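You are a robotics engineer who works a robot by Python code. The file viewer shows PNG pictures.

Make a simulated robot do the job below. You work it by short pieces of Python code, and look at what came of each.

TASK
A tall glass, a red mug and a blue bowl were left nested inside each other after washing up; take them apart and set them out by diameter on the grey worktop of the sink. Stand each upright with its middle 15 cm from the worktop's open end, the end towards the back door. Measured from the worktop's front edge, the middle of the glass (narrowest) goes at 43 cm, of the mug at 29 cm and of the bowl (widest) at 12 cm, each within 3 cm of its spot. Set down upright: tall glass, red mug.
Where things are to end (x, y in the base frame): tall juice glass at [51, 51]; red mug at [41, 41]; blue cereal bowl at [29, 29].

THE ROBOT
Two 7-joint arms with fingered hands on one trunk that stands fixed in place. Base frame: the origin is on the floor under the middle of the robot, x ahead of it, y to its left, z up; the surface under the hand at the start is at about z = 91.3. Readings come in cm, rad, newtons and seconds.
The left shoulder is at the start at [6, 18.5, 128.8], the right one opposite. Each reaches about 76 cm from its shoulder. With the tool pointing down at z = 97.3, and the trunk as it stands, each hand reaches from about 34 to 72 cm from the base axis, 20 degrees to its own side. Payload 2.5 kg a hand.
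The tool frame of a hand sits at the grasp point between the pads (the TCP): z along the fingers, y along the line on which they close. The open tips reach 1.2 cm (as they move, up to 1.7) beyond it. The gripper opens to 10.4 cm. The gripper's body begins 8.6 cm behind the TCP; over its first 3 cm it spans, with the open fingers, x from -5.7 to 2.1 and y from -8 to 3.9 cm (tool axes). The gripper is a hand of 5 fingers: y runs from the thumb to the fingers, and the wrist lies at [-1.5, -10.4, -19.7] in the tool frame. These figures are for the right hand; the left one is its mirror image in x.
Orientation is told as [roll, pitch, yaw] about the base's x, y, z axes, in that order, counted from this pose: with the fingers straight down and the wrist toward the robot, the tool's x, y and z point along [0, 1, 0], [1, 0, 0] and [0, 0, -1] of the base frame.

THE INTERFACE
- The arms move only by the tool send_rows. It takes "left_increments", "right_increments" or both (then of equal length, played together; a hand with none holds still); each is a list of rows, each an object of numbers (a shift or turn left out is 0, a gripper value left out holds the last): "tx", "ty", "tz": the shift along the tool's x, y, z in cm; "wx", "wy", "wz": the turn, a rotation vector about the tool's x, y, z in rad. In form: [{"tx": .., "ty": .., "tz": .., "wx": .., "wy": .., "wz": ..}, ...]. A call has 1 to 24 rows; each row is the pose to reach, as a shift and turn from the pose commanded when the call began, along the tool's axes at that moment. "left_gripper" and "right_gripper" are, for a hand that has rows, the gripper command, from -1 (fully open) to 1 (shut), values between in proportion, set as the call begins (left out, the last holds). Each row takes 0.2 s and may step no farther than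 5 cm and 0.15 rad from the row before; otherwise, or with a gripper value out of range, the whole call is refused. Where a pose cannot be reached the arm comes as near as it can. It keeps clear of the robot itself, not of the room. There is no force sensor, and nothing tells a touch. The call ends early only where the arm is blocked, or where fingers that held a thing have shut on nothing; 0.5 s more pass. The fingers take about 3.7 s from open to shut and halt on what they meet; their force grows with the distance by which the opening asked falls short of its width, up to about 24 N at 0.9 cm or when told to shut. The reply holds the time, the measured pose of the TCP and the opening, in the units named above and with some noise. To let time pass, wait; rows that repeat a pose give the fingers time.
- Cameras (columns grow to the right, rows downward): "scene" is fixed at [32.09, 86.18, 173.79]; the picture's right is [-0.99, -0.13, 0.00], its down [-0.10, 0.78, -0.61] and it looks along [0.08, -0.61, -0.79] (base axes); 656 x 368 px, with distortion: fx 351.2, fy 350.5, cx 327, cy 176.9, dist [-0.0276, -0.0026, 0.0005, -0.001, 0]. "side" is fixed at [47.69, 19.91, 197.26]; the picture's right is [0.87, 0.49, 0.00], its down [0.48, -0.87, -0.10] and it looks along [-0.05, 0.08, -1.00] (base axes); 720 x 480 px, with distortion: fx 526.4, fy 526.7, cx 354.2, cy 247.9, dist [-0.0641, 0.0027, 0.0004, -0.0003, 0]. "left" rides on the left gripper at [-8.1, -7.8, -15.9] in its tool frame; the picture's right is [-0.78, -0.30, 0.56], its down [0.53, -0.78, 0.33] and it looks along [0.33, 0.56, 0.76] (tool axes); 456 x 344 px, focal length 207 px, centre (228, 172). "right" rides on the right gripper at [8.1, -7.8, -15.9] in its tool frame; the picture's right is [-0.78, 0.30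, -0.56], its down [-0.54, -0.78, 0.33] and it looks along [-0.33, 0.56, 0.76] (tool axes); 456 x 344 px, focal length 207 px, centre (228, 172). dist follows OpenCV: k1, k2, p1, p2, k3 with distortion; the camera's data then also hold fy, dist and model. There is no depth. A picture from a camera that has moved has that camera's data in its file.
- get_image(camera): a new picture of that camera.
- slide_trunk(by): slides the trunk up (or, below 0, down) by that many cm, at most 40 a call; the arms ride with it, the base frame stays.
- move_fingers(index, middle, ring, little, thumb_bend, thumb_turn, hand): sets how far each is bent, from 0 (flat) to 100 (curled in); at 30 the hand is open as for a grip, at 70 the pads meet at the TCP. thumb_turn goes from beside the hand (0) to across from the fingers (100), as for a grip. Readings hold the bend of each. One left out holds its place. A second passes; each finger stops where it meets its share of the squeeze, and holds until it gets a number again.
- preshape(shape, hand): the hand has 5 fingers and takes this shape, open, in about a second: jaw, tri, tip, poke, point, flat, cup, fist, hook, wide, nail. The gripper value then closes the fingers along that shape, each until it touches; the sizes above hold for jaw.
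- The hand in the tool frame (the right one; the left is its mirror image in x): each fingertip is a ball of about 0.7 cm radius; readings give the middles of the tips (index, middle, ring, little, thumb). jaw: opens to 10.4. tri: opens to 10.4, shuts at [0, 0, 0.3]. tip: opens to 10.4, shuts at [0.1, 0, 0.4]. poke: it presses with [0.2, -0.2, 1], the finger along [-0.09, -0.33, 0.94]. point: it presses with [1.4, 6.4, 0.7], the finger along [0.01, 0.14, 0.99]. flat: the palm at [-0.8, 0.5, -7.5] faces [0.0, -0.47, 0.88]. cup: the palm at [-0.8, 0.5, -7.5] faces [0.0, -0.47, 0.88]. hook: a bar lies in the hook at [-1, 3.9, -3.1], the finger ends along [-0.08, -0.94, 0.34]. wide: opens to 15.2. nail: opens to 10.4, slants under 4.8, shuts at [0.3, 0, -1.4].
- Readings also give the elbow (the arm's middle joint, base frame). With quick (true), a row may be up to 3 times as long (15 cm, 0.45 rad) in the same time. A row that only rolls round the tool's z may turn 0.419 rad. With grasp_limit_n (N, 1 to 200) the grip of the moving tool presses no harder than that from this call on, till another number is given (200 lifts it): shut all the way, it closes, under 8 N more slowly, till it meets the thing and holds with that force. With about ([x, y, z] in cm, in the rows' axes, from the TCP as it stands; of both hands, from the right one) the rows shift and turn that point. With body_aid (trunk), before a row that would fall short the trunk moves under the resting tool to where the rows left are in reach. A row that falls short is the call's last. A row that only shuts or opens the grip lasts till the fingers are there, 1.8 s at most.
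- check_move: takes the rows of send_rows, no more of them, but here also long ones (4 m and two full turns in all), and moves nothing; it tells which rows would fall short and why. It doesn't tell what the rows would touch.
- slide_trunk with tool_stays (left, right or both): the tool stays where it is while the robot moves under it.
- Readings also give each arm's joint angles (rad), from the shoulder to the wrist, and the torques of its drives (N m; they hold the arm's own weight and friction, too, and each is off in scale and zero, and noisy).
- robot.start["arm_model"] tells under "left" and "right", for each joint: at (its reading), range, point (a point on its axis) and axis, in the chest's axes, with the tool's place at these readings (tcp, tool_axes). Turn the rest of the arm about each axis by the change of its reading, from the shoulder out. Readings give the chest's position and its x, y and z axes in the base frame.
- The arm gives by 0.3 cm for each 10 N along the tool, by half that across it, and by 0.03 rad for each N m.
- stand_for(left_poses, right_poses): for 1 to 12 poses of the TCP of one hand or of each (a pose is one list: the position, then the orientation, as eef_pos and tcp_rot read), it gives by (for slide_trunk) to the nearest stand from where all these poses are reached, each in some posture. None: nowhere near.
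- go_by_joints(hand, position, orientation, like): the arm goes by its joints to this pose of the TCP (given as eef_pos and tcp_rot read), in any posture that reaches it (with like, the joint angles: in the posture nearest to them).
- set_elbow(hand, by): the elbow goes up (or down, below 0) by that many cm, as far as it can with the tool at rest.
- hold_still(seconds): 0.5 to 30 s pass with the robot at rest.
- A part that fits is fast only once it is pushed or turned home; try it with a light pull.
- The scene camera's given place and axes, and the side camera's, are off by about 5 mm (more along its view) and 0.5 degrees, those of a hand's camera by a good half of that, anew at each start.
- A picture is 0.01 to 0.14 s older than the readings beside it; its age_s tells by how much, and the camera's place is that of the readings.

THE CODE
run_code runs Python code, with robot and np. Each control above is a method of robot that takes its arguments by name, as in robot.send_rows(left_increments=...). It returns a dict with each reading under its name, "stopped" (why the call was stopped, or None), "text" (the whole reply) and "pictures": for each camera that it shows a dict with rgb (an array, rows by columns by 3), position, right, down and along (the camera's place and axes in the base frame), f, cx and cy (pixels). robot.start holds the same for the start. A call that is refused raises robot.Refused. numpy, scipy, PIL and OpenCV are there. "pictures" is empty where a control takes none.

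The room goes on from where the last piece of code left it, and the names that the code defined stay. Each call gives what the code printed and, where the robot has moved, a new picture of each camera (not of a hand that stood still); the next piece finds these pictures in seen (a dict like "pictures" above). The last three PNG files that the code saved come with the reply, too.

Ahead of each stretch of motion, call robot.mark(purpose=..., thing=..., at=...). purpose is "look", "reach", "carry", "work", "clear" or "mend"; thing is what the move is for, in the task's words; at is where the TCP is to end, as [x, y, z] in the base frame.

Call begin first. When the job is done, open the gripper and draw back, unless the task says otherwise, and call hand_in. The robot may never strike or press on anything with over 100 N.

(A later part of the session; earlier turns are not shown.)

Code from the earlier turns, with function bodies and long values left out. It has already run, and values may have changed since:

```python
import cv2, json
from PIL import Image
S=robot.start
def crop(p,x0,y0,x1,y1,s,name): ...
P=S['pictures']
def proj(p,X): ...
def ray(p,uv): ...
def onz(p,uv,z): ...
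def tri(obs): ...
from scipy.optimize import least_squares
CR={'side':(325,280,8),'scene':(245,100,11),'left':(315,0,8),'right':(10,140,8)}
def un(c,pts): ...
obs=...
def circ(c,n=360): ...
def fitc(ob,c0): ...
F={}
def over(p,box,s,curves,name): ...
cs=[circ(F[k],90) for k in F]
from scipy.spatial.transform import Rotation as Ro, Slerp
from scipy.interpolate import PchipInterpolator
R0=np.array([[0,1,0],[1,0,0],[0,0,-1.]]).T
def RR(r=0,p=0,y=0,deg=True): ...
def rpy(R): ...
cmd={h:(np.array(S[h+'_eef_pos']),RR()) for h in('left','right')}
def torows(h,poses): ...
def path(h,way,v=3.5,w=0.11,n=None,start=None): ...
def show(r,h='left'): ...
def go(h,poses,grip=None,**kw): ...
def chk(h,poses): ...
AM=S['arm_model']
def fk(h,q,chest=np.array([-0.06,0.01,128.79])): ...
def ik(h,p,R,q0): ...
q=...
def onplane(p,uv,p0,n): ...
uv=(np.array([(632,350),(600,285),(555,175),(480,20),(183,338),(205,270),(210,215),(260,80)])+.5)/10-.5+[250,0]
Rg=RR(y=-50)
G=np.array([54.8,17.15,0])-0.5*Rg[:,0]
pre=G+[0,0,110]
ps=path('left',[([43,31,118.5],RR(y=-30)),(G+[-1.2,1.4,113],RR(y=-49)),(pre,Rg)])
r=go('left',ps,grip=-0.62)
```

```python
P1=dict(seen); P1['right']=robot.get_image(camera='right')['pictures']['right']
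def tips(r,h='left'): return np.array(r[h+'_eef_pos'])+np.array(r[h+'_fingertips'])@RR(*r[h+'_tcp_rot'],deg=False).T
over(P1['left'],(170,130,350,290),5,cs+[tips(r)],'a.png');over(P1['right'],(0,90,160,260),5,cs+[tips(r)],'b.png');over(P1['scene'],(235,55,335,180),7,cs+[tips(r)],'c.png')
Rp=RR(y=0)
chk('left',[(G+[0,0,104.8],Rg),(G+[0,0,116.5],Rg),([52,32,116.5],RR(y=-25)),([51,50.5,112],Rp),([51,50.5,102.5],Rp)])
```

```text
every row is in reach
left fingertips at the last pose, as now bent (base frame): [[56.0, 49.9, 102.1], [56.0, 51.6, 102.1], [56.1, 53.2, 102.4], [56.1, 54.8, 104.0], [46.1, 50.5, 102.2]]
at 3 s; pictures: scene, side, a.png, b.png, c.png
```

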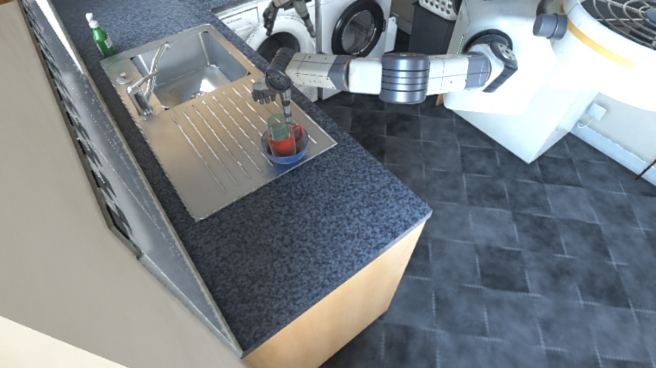

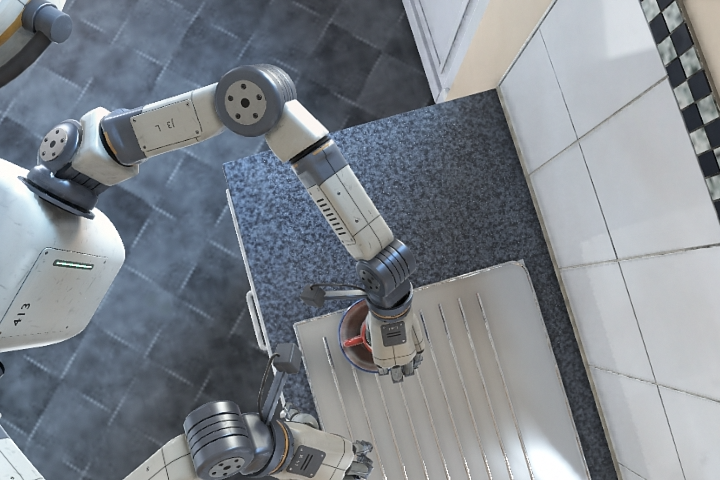

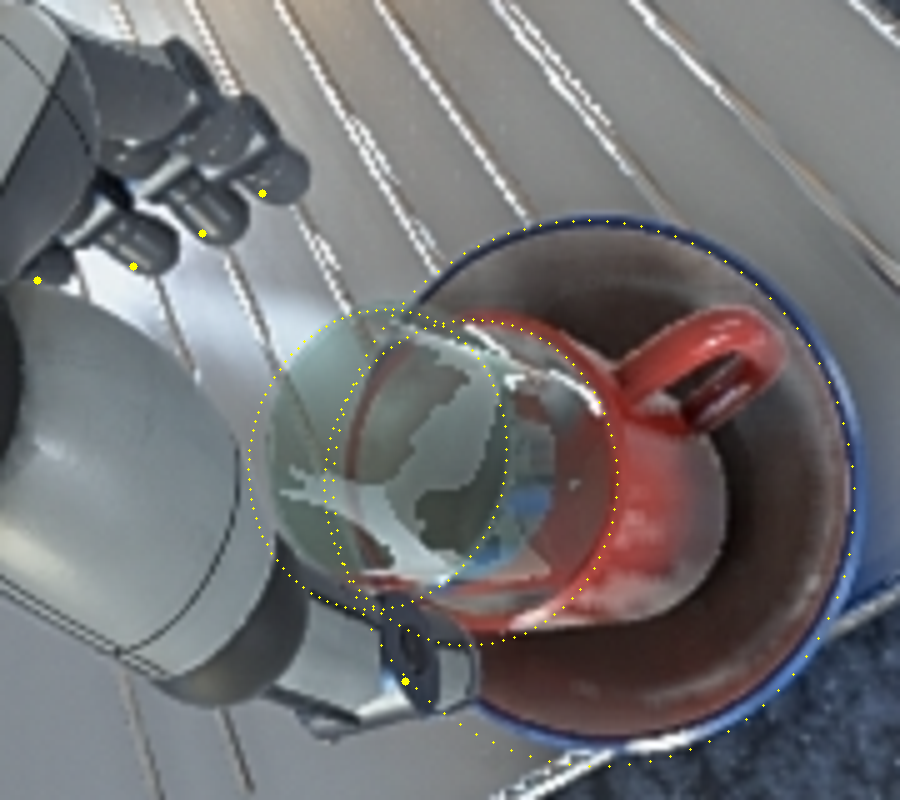

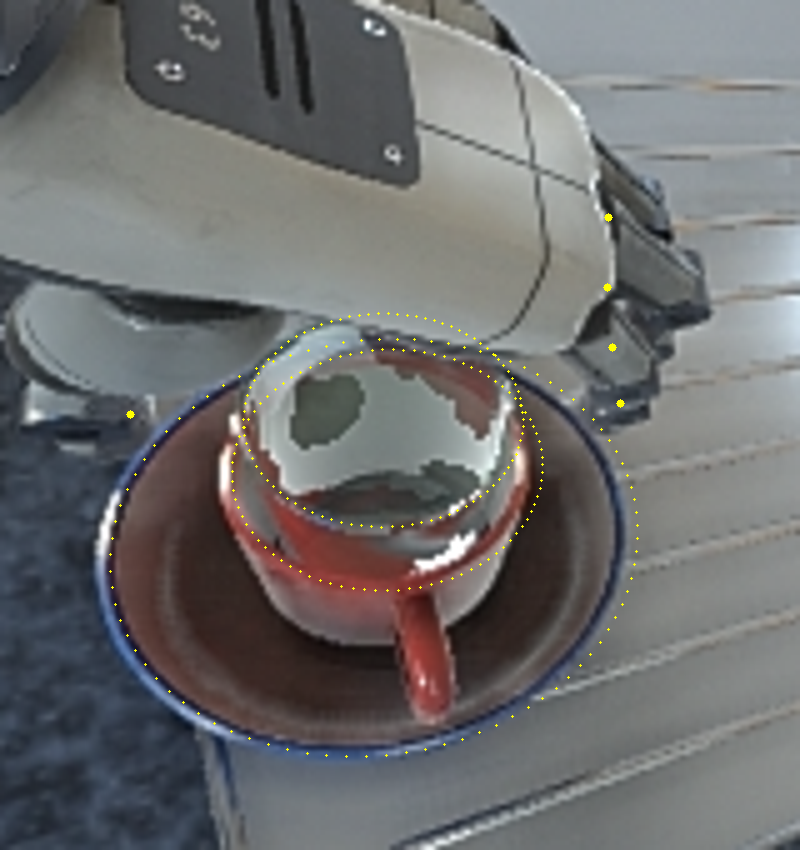

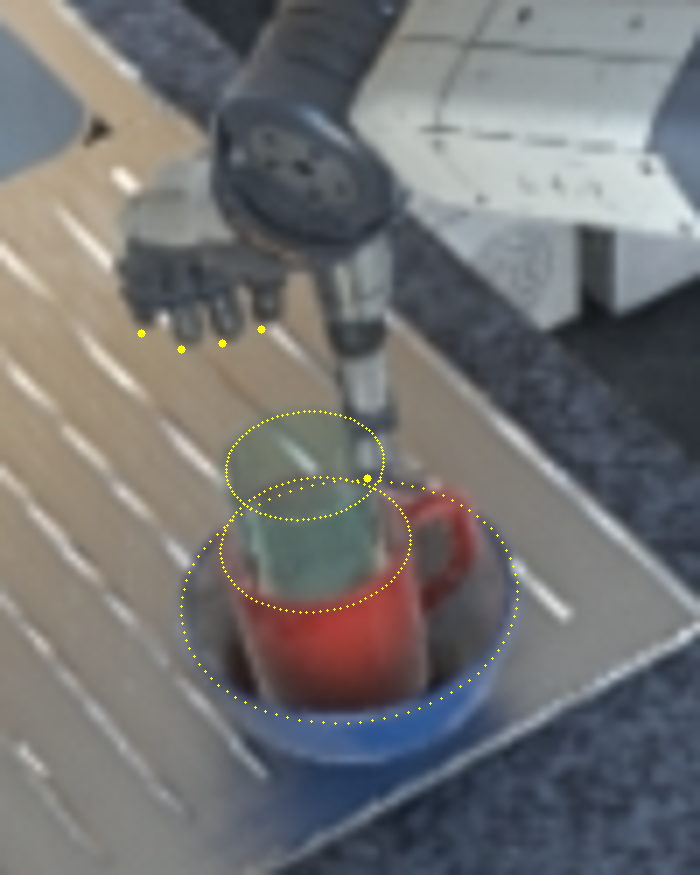

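```python
over(P['right'],(170,130,290,310),5,[tips(S,'right')],'a.png');over(P['left'],(170,130,290,310),5,[tips(S,'left')],'b.png')
over(P['scene'],(315,130,415,195),8,[tips(S,'left')],'c1.png');over(P['scene'],(240,0,340,50),8,[tips(S,'right')],'c2.png')
Image.fromarray(np.vstack([np.array(Image.open('c1.png')),np.array(Image.open('c2.png'))])).save('c.png')
import os; os.remove('c1.png'); os.remove('c2.png')
r1=r
```

```text
at 3 s; pictures: a.png, b.png, c.png
```

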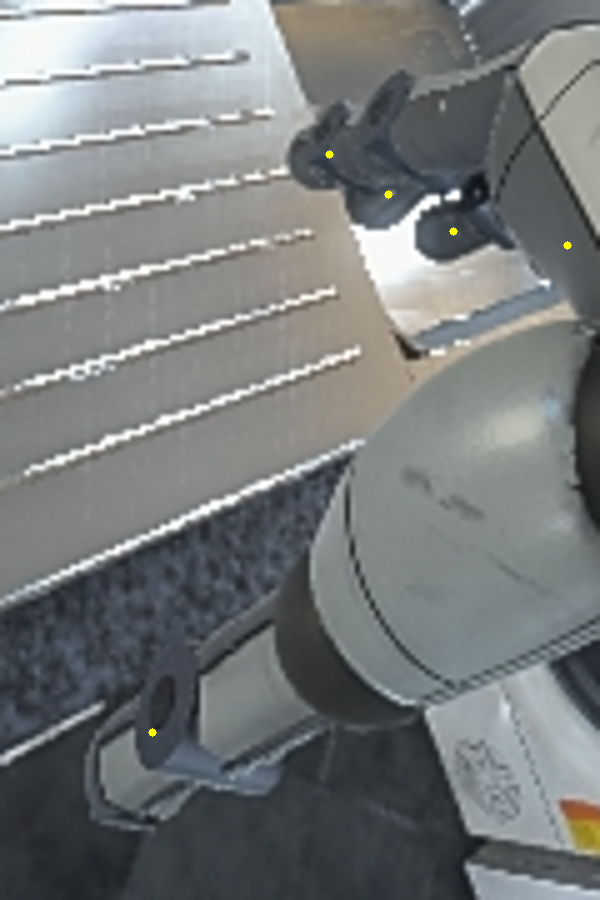

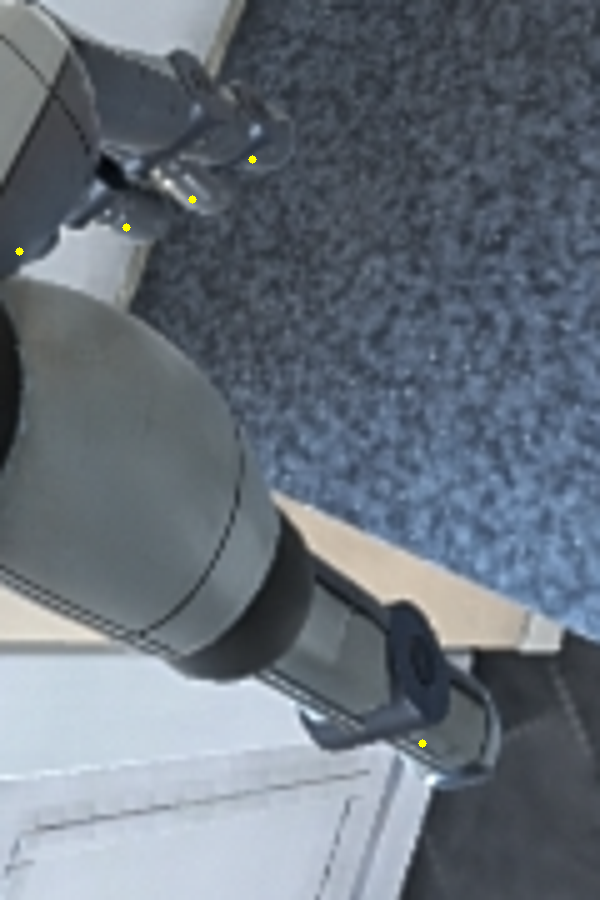

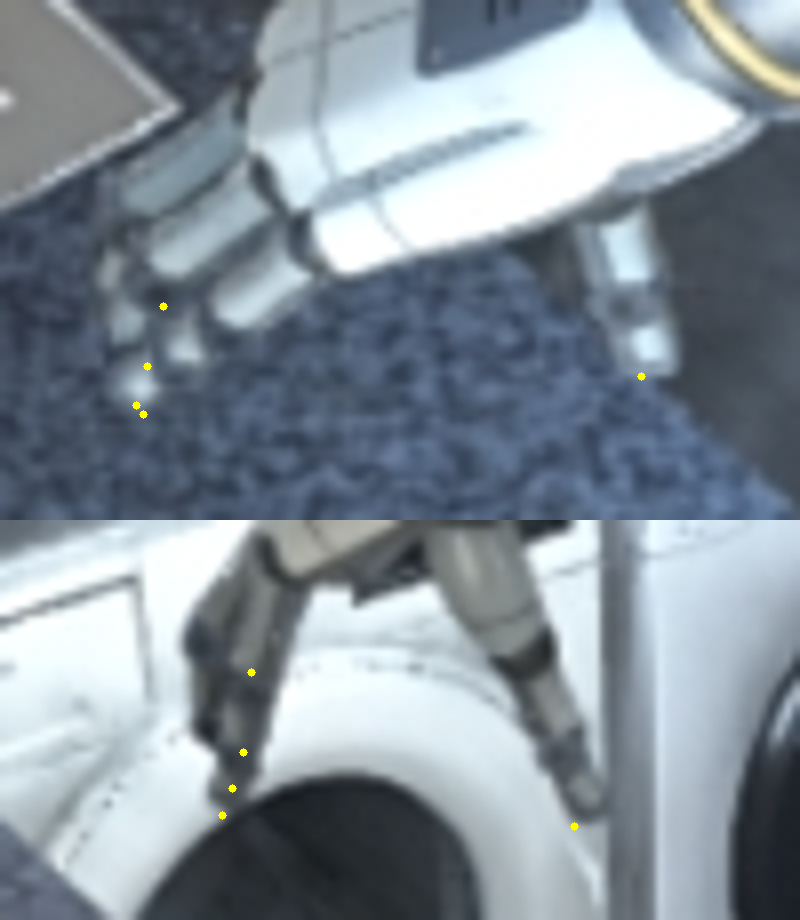

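```python
def U(pts,x0,y0,s): return (np.array(pts,float)+.5)/s-.5+[x0,y0]
CAM=['scene','side','left','right']
def adj(p,d):
    A=np.stack([p['right'],p['down'],p['along']],1); B=A@Ro.from_rotvec(d[3:]).as_matrix()
    q=dict(p); q['position']=p['position']+A@d[:3]; q['right'],q['down'],q['along']=B.T; return q
KP=[('left',P1['left'],tips(r1)[:3],U([(282,176),(220,216),(150,246)],170,130,5),1.),
('left',P['left'],tips(S)[:1],U([(265,141)],170,130,5),1.),
('right',P['right'],tips(S,'right')[:3],U([(317,161),(378,201),(445,233)],170,130,5),1.),
('scene',P1['scene'],tips(r1)[:3],U([(266,305),(228,320),(188,327)],235,55,7),1.),
('scene',P['scene'],tips(S)[[3,4]],U([(138,388),(648,355)],315,130,8),1.),
('scene',P['scene'],tips(S,'right')[[0,4]],U([(228,270),(584,281)],240,0,8),1.)]
CO={k:[(c,P[c],un(c,v)) for c,v in o.items()] for k,o in obs.items()}
CO['bowl'].append(('left',P1['left'],U([(600,213),(862,500),(640,752),(480,713),(430,283),(780,298),(800,668)],170,130,5)))
CO['mug'].append(('left',P1['left'],U([(345,465),(490,311),(628,460),(490,634),(590,580),(380,360)],170,130,5)))
CO['glass'].append(('left',P1['left'],U([(268,450),(390,301),(310,335),(290,545)],170,130,5)))
FP=[([('side',P['side'],[222.5,163]),('scene',P['scene'],[432,210.5])],[10.3,31,91.3],91.3),
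([('side',P['side'],[293.5,323.5]),('scene',P['scene'],[337,143]),('right',P['right'],[55,302]),('left',P1['left'],[429,206])],[39.3,9.9,92],None),
([('side',P['side'],[522.5,259.5]),('scene',P['scene'],[196,221.5]),('right',P['right'],[5,57]),('left',P['left'],[241,107])],[73,43,92],None)]
def bundle(CO,F0):
    ks=list(CO)
    def unpack(x): return {c:x[6*i:6*i+6]*[1,1,1,.01,.01,.01] for i,c in enumerate(CAM)},{k:x[24+4*i:28+4*i] for i,k in enumerate(ks)},x[24+4*len(ks):].reshape(-1,3)
    def res(x):
        D,C,X=unpack(x); o=[]
        for c in CAM: o+=list(D[c]/(np.array([.4,.4,.7,.007,.007,.007])*(1 if c in('scene','side') else .6)))
        for c,p,Xk,uv,s in KP: o+=list((proj(adj(p,D[c]),Xk)-uv).ravel()/s)
        for k in ks:
            for c,p,uv in CO[k]:
                q=adj(p,D[c]); Y=onz(q,uv,C[k][2]); o+=list((np.hypot(Y[:,0]-C[k][0],Y[:,1]-C[k][1])-C[k][3])/(.7*np.linalg.norm(C[k][:3]-q['position'])/q['f']))
        for (ob,_,z),Xi in zip(FP,X):
            for c,p,uv in ob: o+=list(proj(adj(p,D[c]),Xi)[0]-uv)
            if z: o.append((Xi[2]-z)/.15)
        return np.array(o)
    s=least_squares(res,np.r_[np.zeros(24),np.concatenate([F0[k] for k in ks]),np.concatenate([f[1] for f in FP])],loss='soft_l1')
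    print('rms',s.fun.std()); return unpack(s.x)
D,F2,X=bundle(CO,F)
print({c:(D[c][:3],np.degrees(D[c][3:])) for c in D});print(F2);print(X)
```

```text
rms 0.5826585043891707
{'scene': (array([0.14, 0.27, 0.22]), array([-0.23, -0.19, -0.21])), 'side': (array([ 0.03, -0.05,  0.25]), array([ 0.14, -0.04, -0.1 ])), 'left': (array([-0.23,  0.34, -0.02]), array([-0.22, -0.25,  0.11])), 'right': (array([ 0.17, -0.17,  0.02]), array([-0.09,  0.2 ,  0.18]))}
{'bowl': array([54.27, 16.4 , 97.6 ,  7.16]), 'mug': array([ 55.18,  17.25, 101.56,   3.91]), 'glass': array([ 55.23,  17.36, 106.06,   3.14])}
[[10.25 31.29 91.28]
 [39.28  9.94 91.38]
 [73.39 43.65 91.4 ]]
at 3 s; pictures: none, as the robot has not moved
```

```python
def cal(pics): return {c:adj(p,D[c]) for c,p in pics.items()}
def look(cams=CAM): return cal({c:robot.get_image(camera=c)['pictures'][c] for c in cams})
G=np.r_[F2['glass'][:2],0]-0.3*Rg[:,0]
robot.mark(purpose='reach',thing='tall glass',at=[float(G[0]),float(G[1]),104.1])
r=go('left',path('left',[(G+[0,0,108],Rg),(G+[0,0,104.1],Rg)],v=2.2))
r=go('left',[cmd['left']],grip=1,grasp_limit_n=14)
Q=look()
cs=[circ(F2[k],90) for k in F2]
over(Q['left'],(170,130,350,290),5,cs+[tips(r)],'a.png');over(Q['right'],(0,90,160,260),5,cs+[tips(r)],'b.png');over(Q['scene'],(235,55,335,180),7,cs+[tips(r)],'c.png')
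```

```text
t 4.7 stopped None
  eef_pos [55.15, 17.05, 104.1]
  tcp_rot [-0.002, 0.004, -0.874]
  opening 8.4
  bend [38.0, 38.0, 37.0, 38.0, 38.0, 98.0]
  fingertips [[-0.62, 4.9, 0.38], [1.08, 4.95, 0.38], [2.76, 4.99, -0.05], [4.21, 4.99, -1.55], [-0.06, -5.03, 0.31]]
  joint angles [-1.161, 2.552, 0.593, 1.302, 2.813, -0.525, -0.986]
  joint torques [11.03, 1.83, 2.88, -2.07, 0.39, 0.51, -0.08]
  elbow [27.98, 32.54, 136.74]
  chest [0.01, 0.05, 128.9]
t 6.6 stopped None
  eef_pos [55.13, 17.11, 104.06]
  tcp_rot [-0.002, 0.006, -0.874]
  opening 5.41
  bend [48.0, 48.0, 53.0, 53.0, 50.0, 100.0]
  fingertips [[-0.47, 3.51, 0.38], [1.11, 3.52, 0.41], [2.72, 3.04, -0.04], [4.28, 3.21, -1.22], [-0.15, -3.47, 0.3]]
  joint angles [-1.161, 2.552, 0.593, 1.304, 2.81, -0.525, -0.984]
  joint torques [11.21, 1.63, 3.22, -2.14, 0.49, 0.51, -0.06]
  elbow [27.98, 32.54, 136.74]
  chest [0.01, 0.05, 128.89]
at 7 s; pictures: scene, left, side, a.png, b.png, c.png
```

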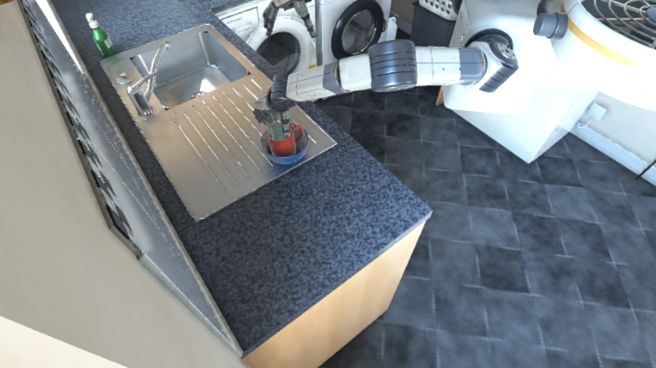

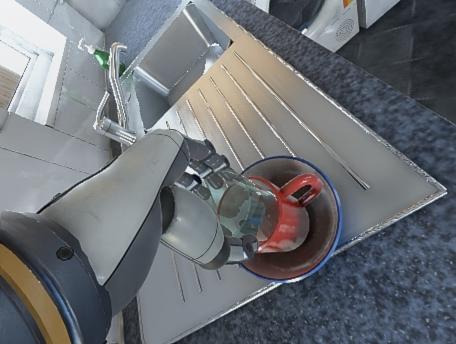

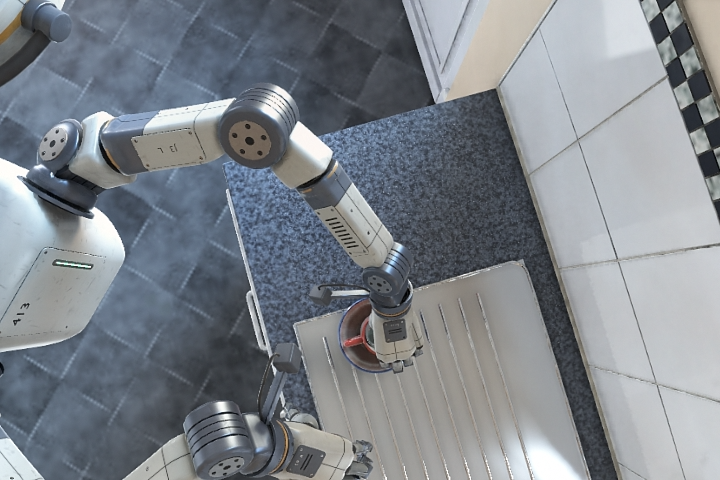

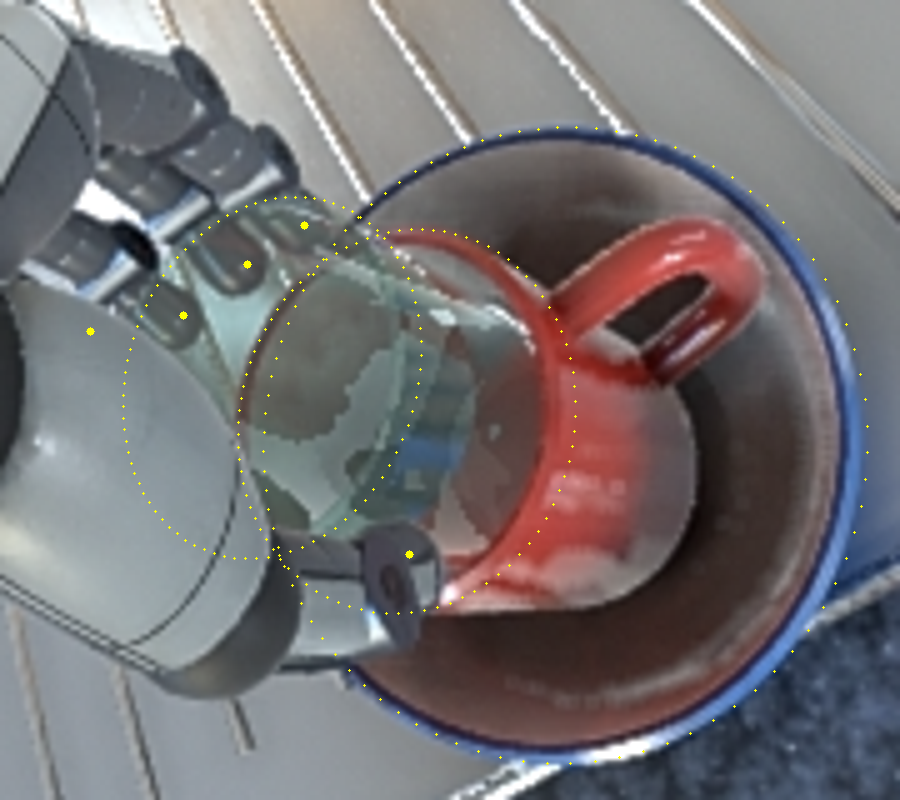

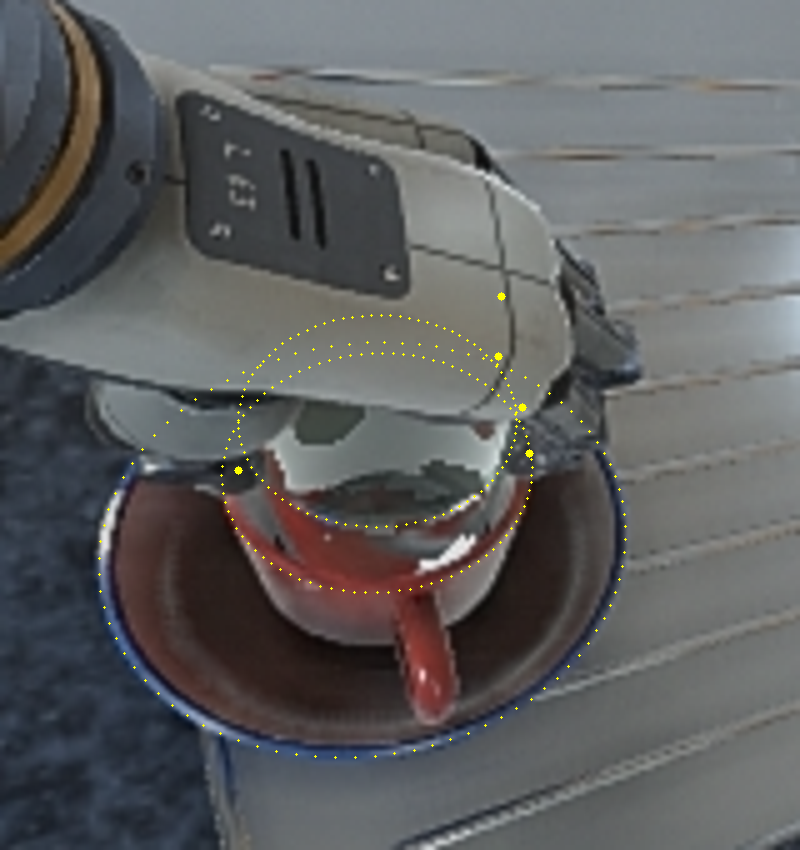

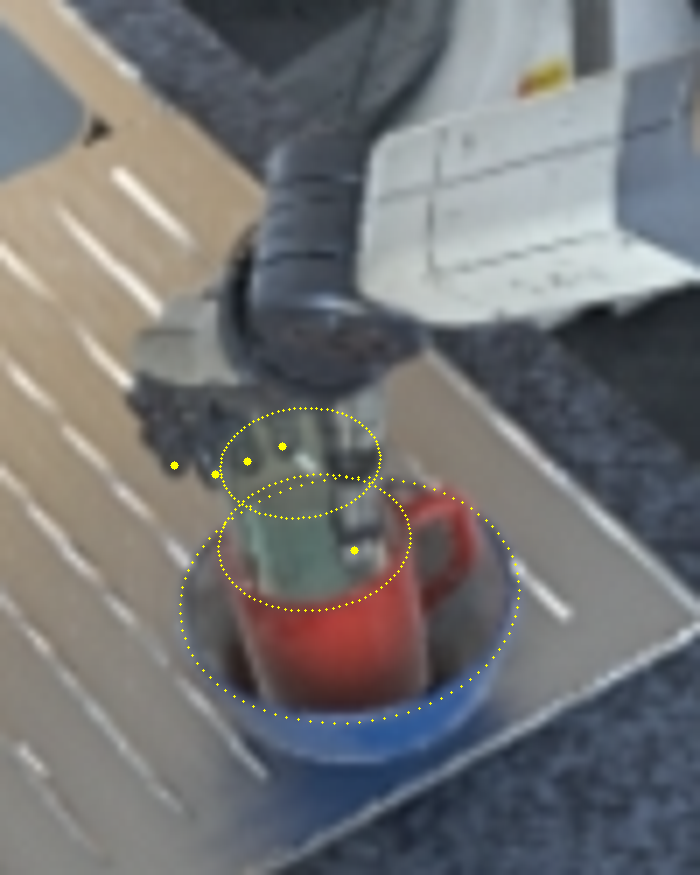

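```python
Q2=Q; r2=r
Rp=RR(y=-10)
T=np.array([51.1,51.0,0])-0.3*Rp[:,0]
ps=path('left',[(G+[0,0,110],Rg),(G+[0,0,115.5],Rg),(G+[-0.4,4,117],RR(y=-46)),([53,34,115.5],RR(y=-26)),(T+[0.2,-1.5,109.5],RR(y=-11)),(T+[0,0,105],Rp)],v=3.0)
print(len(ps)); c=robot.check_move(left_increments=torows('left',ps))['text']; print(c)
if c.startswith('every row'):
    robot.mark(purpose='carry',thing='tall glass',at=[float(T[0]),float(T[1]),102.6])
    r=go('left',ps)
    Q=look()
    gc=np.array(r['left_eef_pos'])+0.3*Rp[:,0]
    gs=[circ([gc[0],gc[1],gc[2]+2,3.1],60),circ([gc[0],gc[1],gc[2]-11.3,2.6],60)]
    over(Q['left'],(170,130,350,290),5,gs,'a.png')
    u=proj(Q['scene'],gc-[0,0,5])[0].astype(int); box=(u[0]-45,u[1]-45,u[0]+45,u[1]+45); print(box)
    over(Q['scene'],box,10,gs,'b.png'); crop(Q['right'],10,140,135,250,8,'c.png')
```

```text
19
every row is in reach
left fingertips at the last pose, as now bent (base frame): [[54.5, 49.5, 104.6], [54.9, 51.2, 104.6], [54.6, 52.8, 105.0], [55.0, 54.4, 106.1], [47.7, 51.2, 104.7]]
t 10.9 stopped None
  eef_pos [51.22, 50.74, 105.01]
  tcp_rot [0.001, -0.002, -0.176]
  opening 5.16
  bend [51.0, 48.0, 51.0, 54.0, 51.0, 100.0]
  fingertips [[-0.62, 3.13, 0.45], [1.05, 3.45, 0.41], [2.71, 3.17, -0.03], [4.28, 2.91, -1.26], [0.02, -3.54, 0.28]]
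  joint angles [-1.161, 2.091, 0.464, 0.831, 2.826, -0.744, -0.976]
  joint torques [9.8, 3.9, 2.99, -2.79, 0.56, 0.55, -0.01]
  elbow [19.81, 41.57, 132.75]
  chest [0.02, 0.08, 128.88]
(np.int64(219), np.int64(196), np.int64(309), np.int64(286))
at 11 s; pictures: scene, left, side, a.png, b.png, c.png
```

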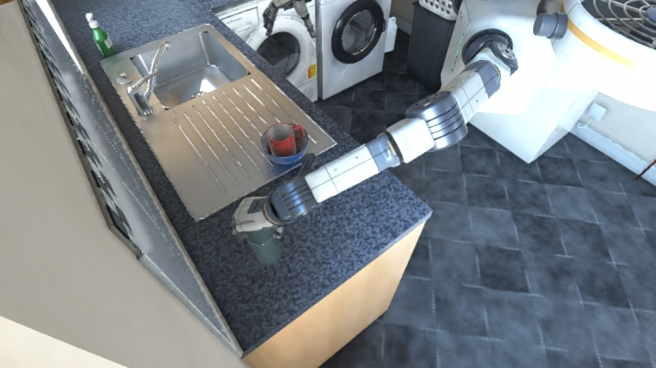

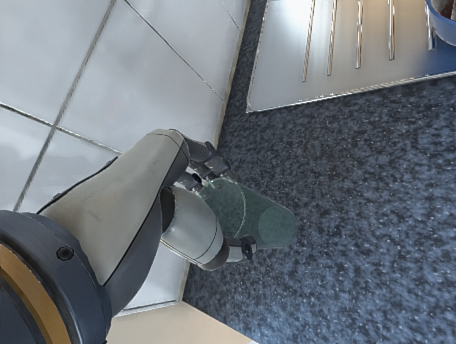

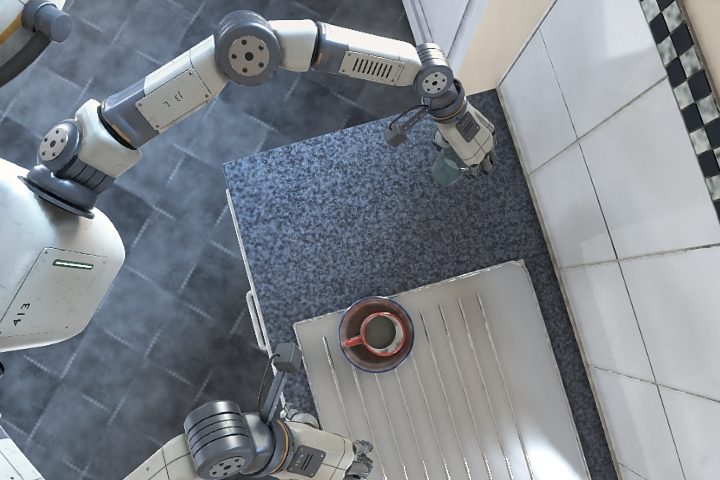

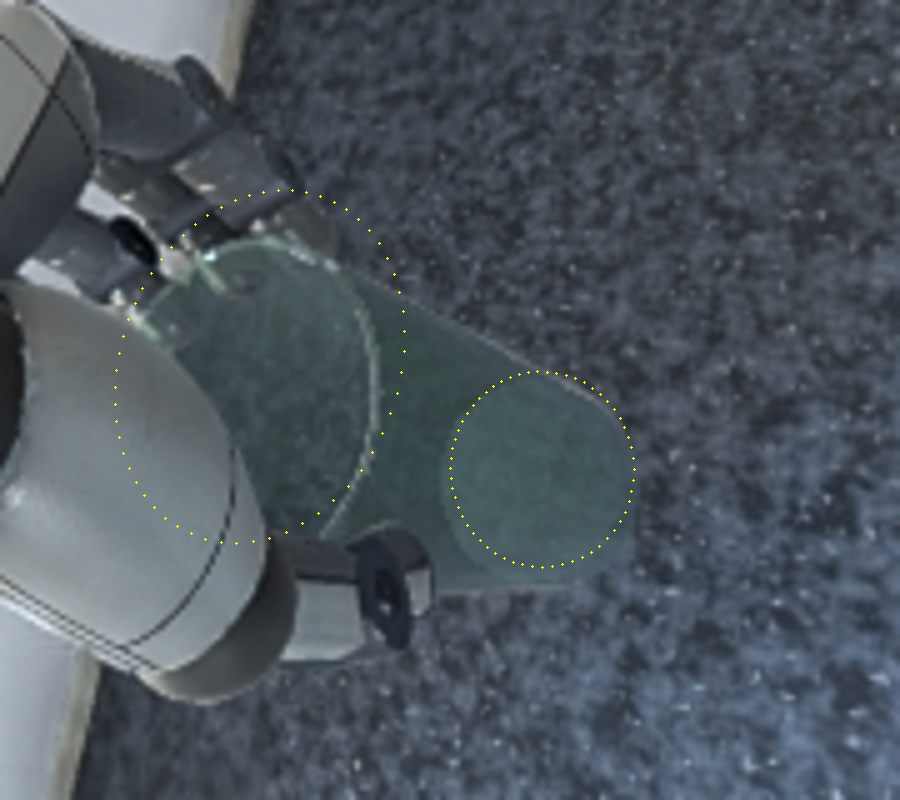

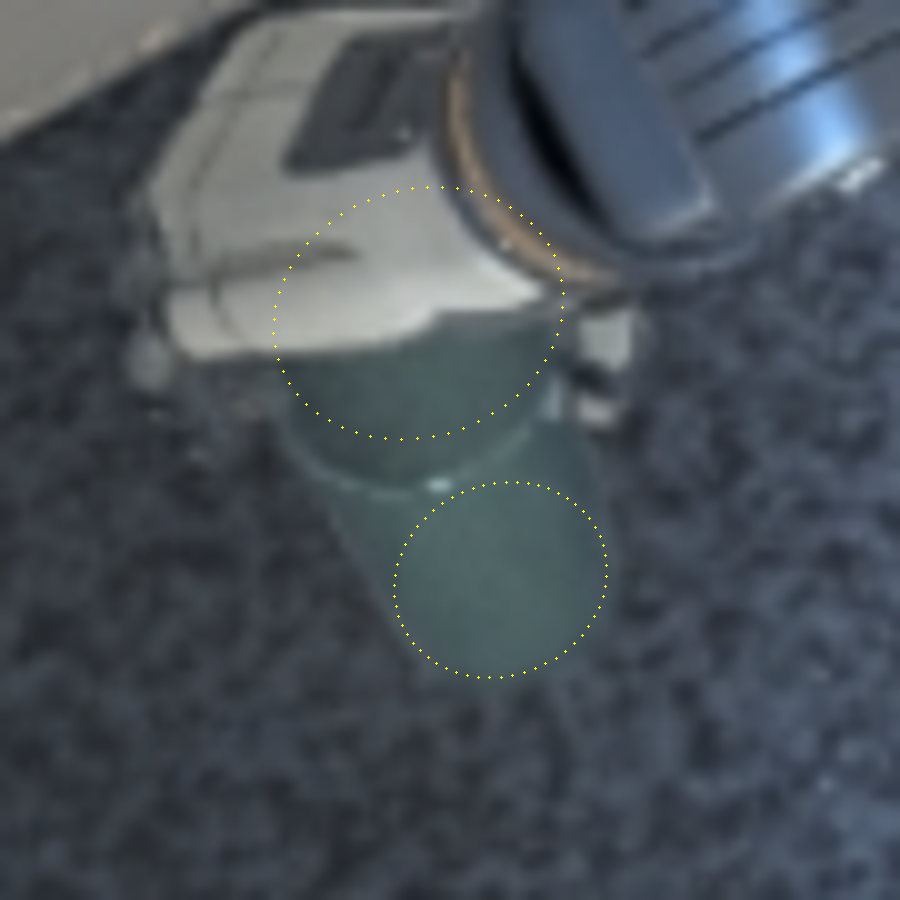

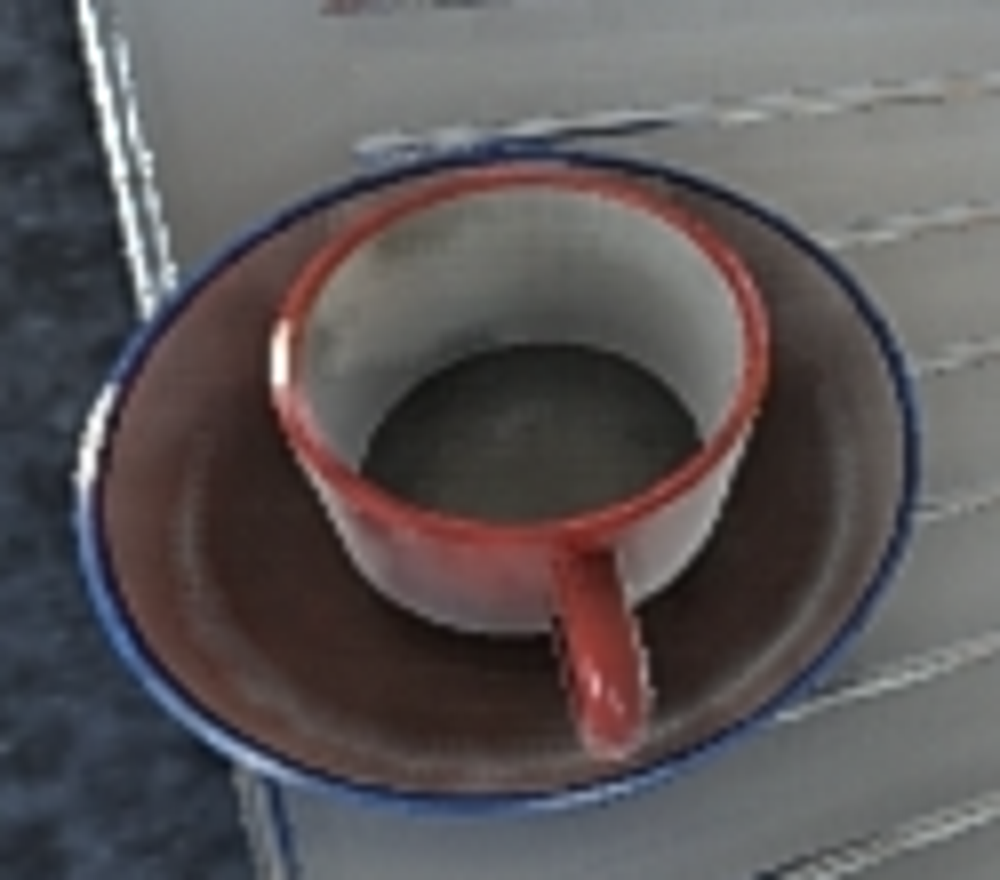

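```python
Q3=Q; r3=r
def avg(c,n=6):
    ps=[robot.get_image(camera=c)['pictures'][c] for _ in range(n)]
    p=dict(ps[-1]); p['rgb']=np.mean([q['rgb'] for q in ps],0).astype(np.uint8)
    for k in('position','right','down','along'): p[k]=np.mean([q[k] for q in ps],0)
    return adj(p,D[c])
def ecrop(p,x0,y0,x1,y1,s,name,lo=1,hi=90):
    a=p['rgb'][y0:y1,x0:x1].astype(float); l,h=np.percentile(a,[lo,hi]); a=np.clip((a-l)/(h-l)*255,0,255).astype(np.uint8)
    Image.fromarray(a).resize(((x1-x0)*s,(y1-y0)*s),Image.BICUBIC).save(name)
A={c:avg(c) for c in('left','scene','side')}
ecrop(A['left'],190,160,310,270,8,'a.png');ecrop(A['scene'],235,215,295,275,14,'b.png');ecrop(A['side'],420,135,480,195,14,'c.png')
```

```text
at 11 s; pictures: a.png, b.png, c.png
```

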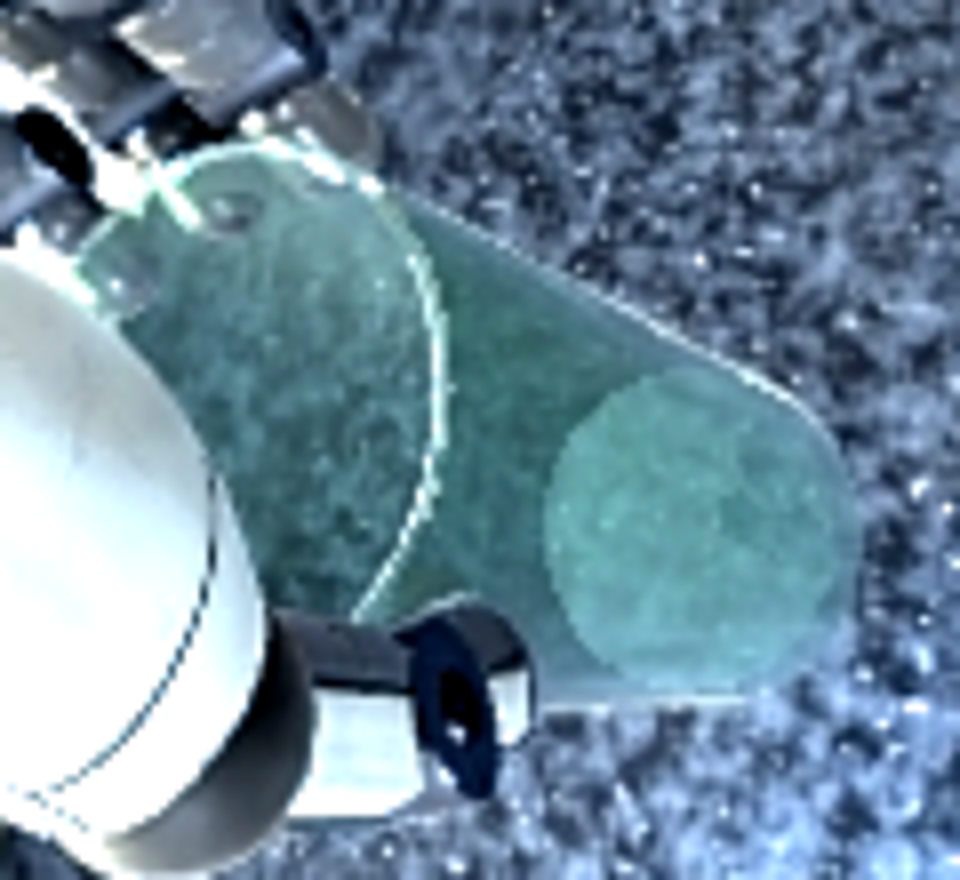

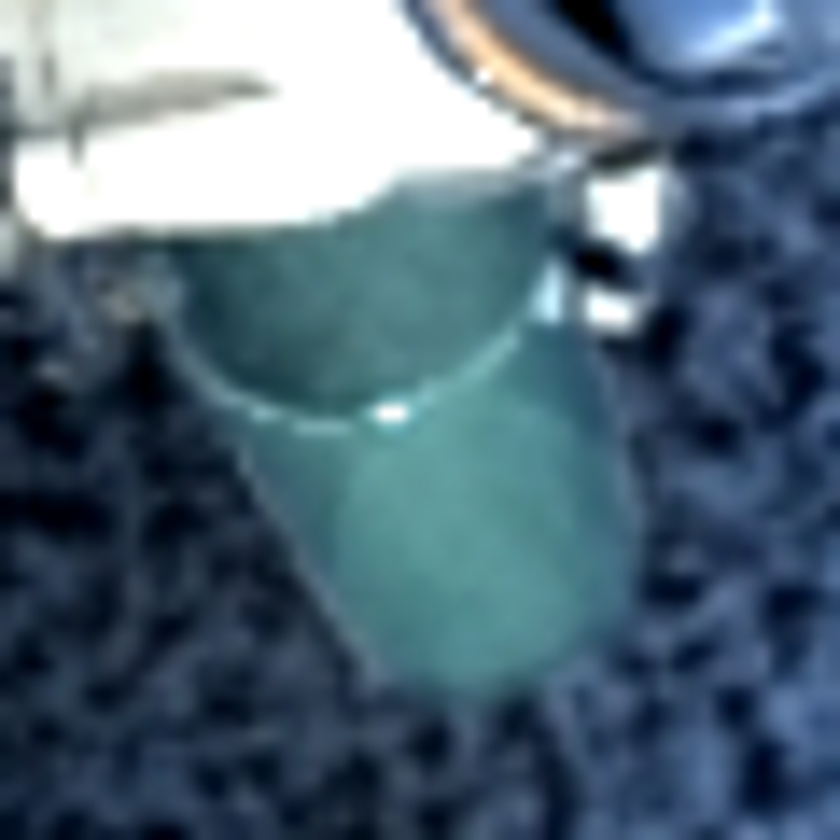

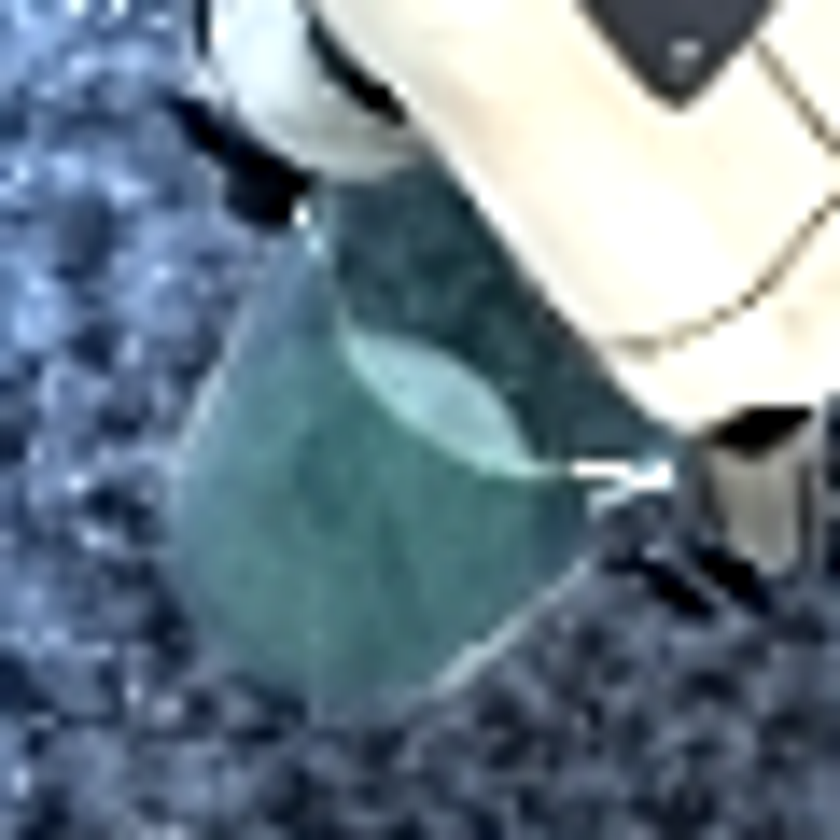

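```python
rim,e=fitc([(A['left'],U([(80,255),(160,165),(255,140),(380,178),(448,380),(425,525),(360,622)],190,160,8)),(A['scene'],U([(170,340),(320,436),(470,378),(555,270)],235,215,14)),(A['side'],U([(305,230),(345,365),(430,450),(540,490),(660,480)],420,135,14))],[51,52,107,3.1]);print('rim',rim,e)
base,e=fitc([(A['left'],U([(820,428),(860,520),(848,615),(800,675),(750,702)],190,160,8)),(A['scene'],U([(400,690),(470,705),(560,675),(625,600),(645,520)],235,215,14)),(A['side'],U([(163,520),(190,630),(260,700),(350,722),(430,700)],420,135,14))],[51,52,94,2.7]);print('base',base,e)
fl,e=fitc([(A['left'],U([(545,530),(580,420),(680,370),(600,655),(700,690),(840,530)],190,160,8)),(A['scene'],U([(335,530),(375,445),(490,395)],235,215,14)),(A['side'],U([(380,332),(470,365),(530,450)],420,135,14))],[51,52,94,2.7]);print('floor',fl,e)
```

```text
rim [ 51.31  51.9  106.16   3.16] [-0.04  0.05 -0.11 -0.12 -0.23 -0.05  0.02 -0.06  0.11 -0.1   0.02  0.14  0.09  0.08  0.08  0.13]
base [51.12 51.2  93.83  2.87] [-0.26 -0.11  0.05  0.11  0.14 -0.01  0.01 -0.06 -0.13 -0.02 -0.06  0.09  0.18  0.12 -0.04]
floor [50.94 51.17 94.59  2.59] [-0.03 -0.02 -0.1   0.06  0.07 -0.04  0.05  0.09  0.02 -0.11 -0.    0.02]
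at 11 s; pictures: none, as the robot has not moved
```

```python
dR=Ro.from_euler('xy',[2.8,-1.0],degrees=True).as_matrix()
b=np.array([51.05,51.2,93.8]); p0,Rc=cmd['left']
p1=b+dR@(p0-b)+[0,0,-2.6]
robot.mark(purpose='carry',thing='tall glass',at=list(map(float,p1)))
r=go('left',path('left',[(p1+[0,0,0.9],dR@Rc),(p1,dR@Rc)],v=0.8))
A={c:avg(c,3) for c in('left','scene','side')}
ecrop(A['left'],190,160,310,270,8,'a.png');ecrop(A['scene'],235,215,295,275,14,'b.png');ecrop(A['side'],420,135,480,195,14,'c.png')
```

```text
t 12.5 stopped None
  eef_pos [51.03, 50.2, 102.75]
  tcp_rot [0.051, -0.011, -0.176]
  opening 5.22
  bend [51.0, 48.0, 52.0, 54.0, 51.0, 100.0]
  fingertips [[-0.62, 3.13, 0.45], [1.05, 3.45, 0.41], [2.76, 3.08, -0.03], [4.28, 2.91, -1.26], [-0.12, -3.53, 0.32]]
  joint angles [-1.155, 2.079, 0.421, 0.946, 2.815, -0.593, -0.984]
  joint torques [6.08, 3.87, 1.22, -2.34, 0.03, 0.61, -0.15]
  elbow [19.38, 41.67, 132.81]
  chest [-0.18, -0.05, 128.78]
at 12 s; pictures: scene, left, side, a.png, b.png, c.png
```

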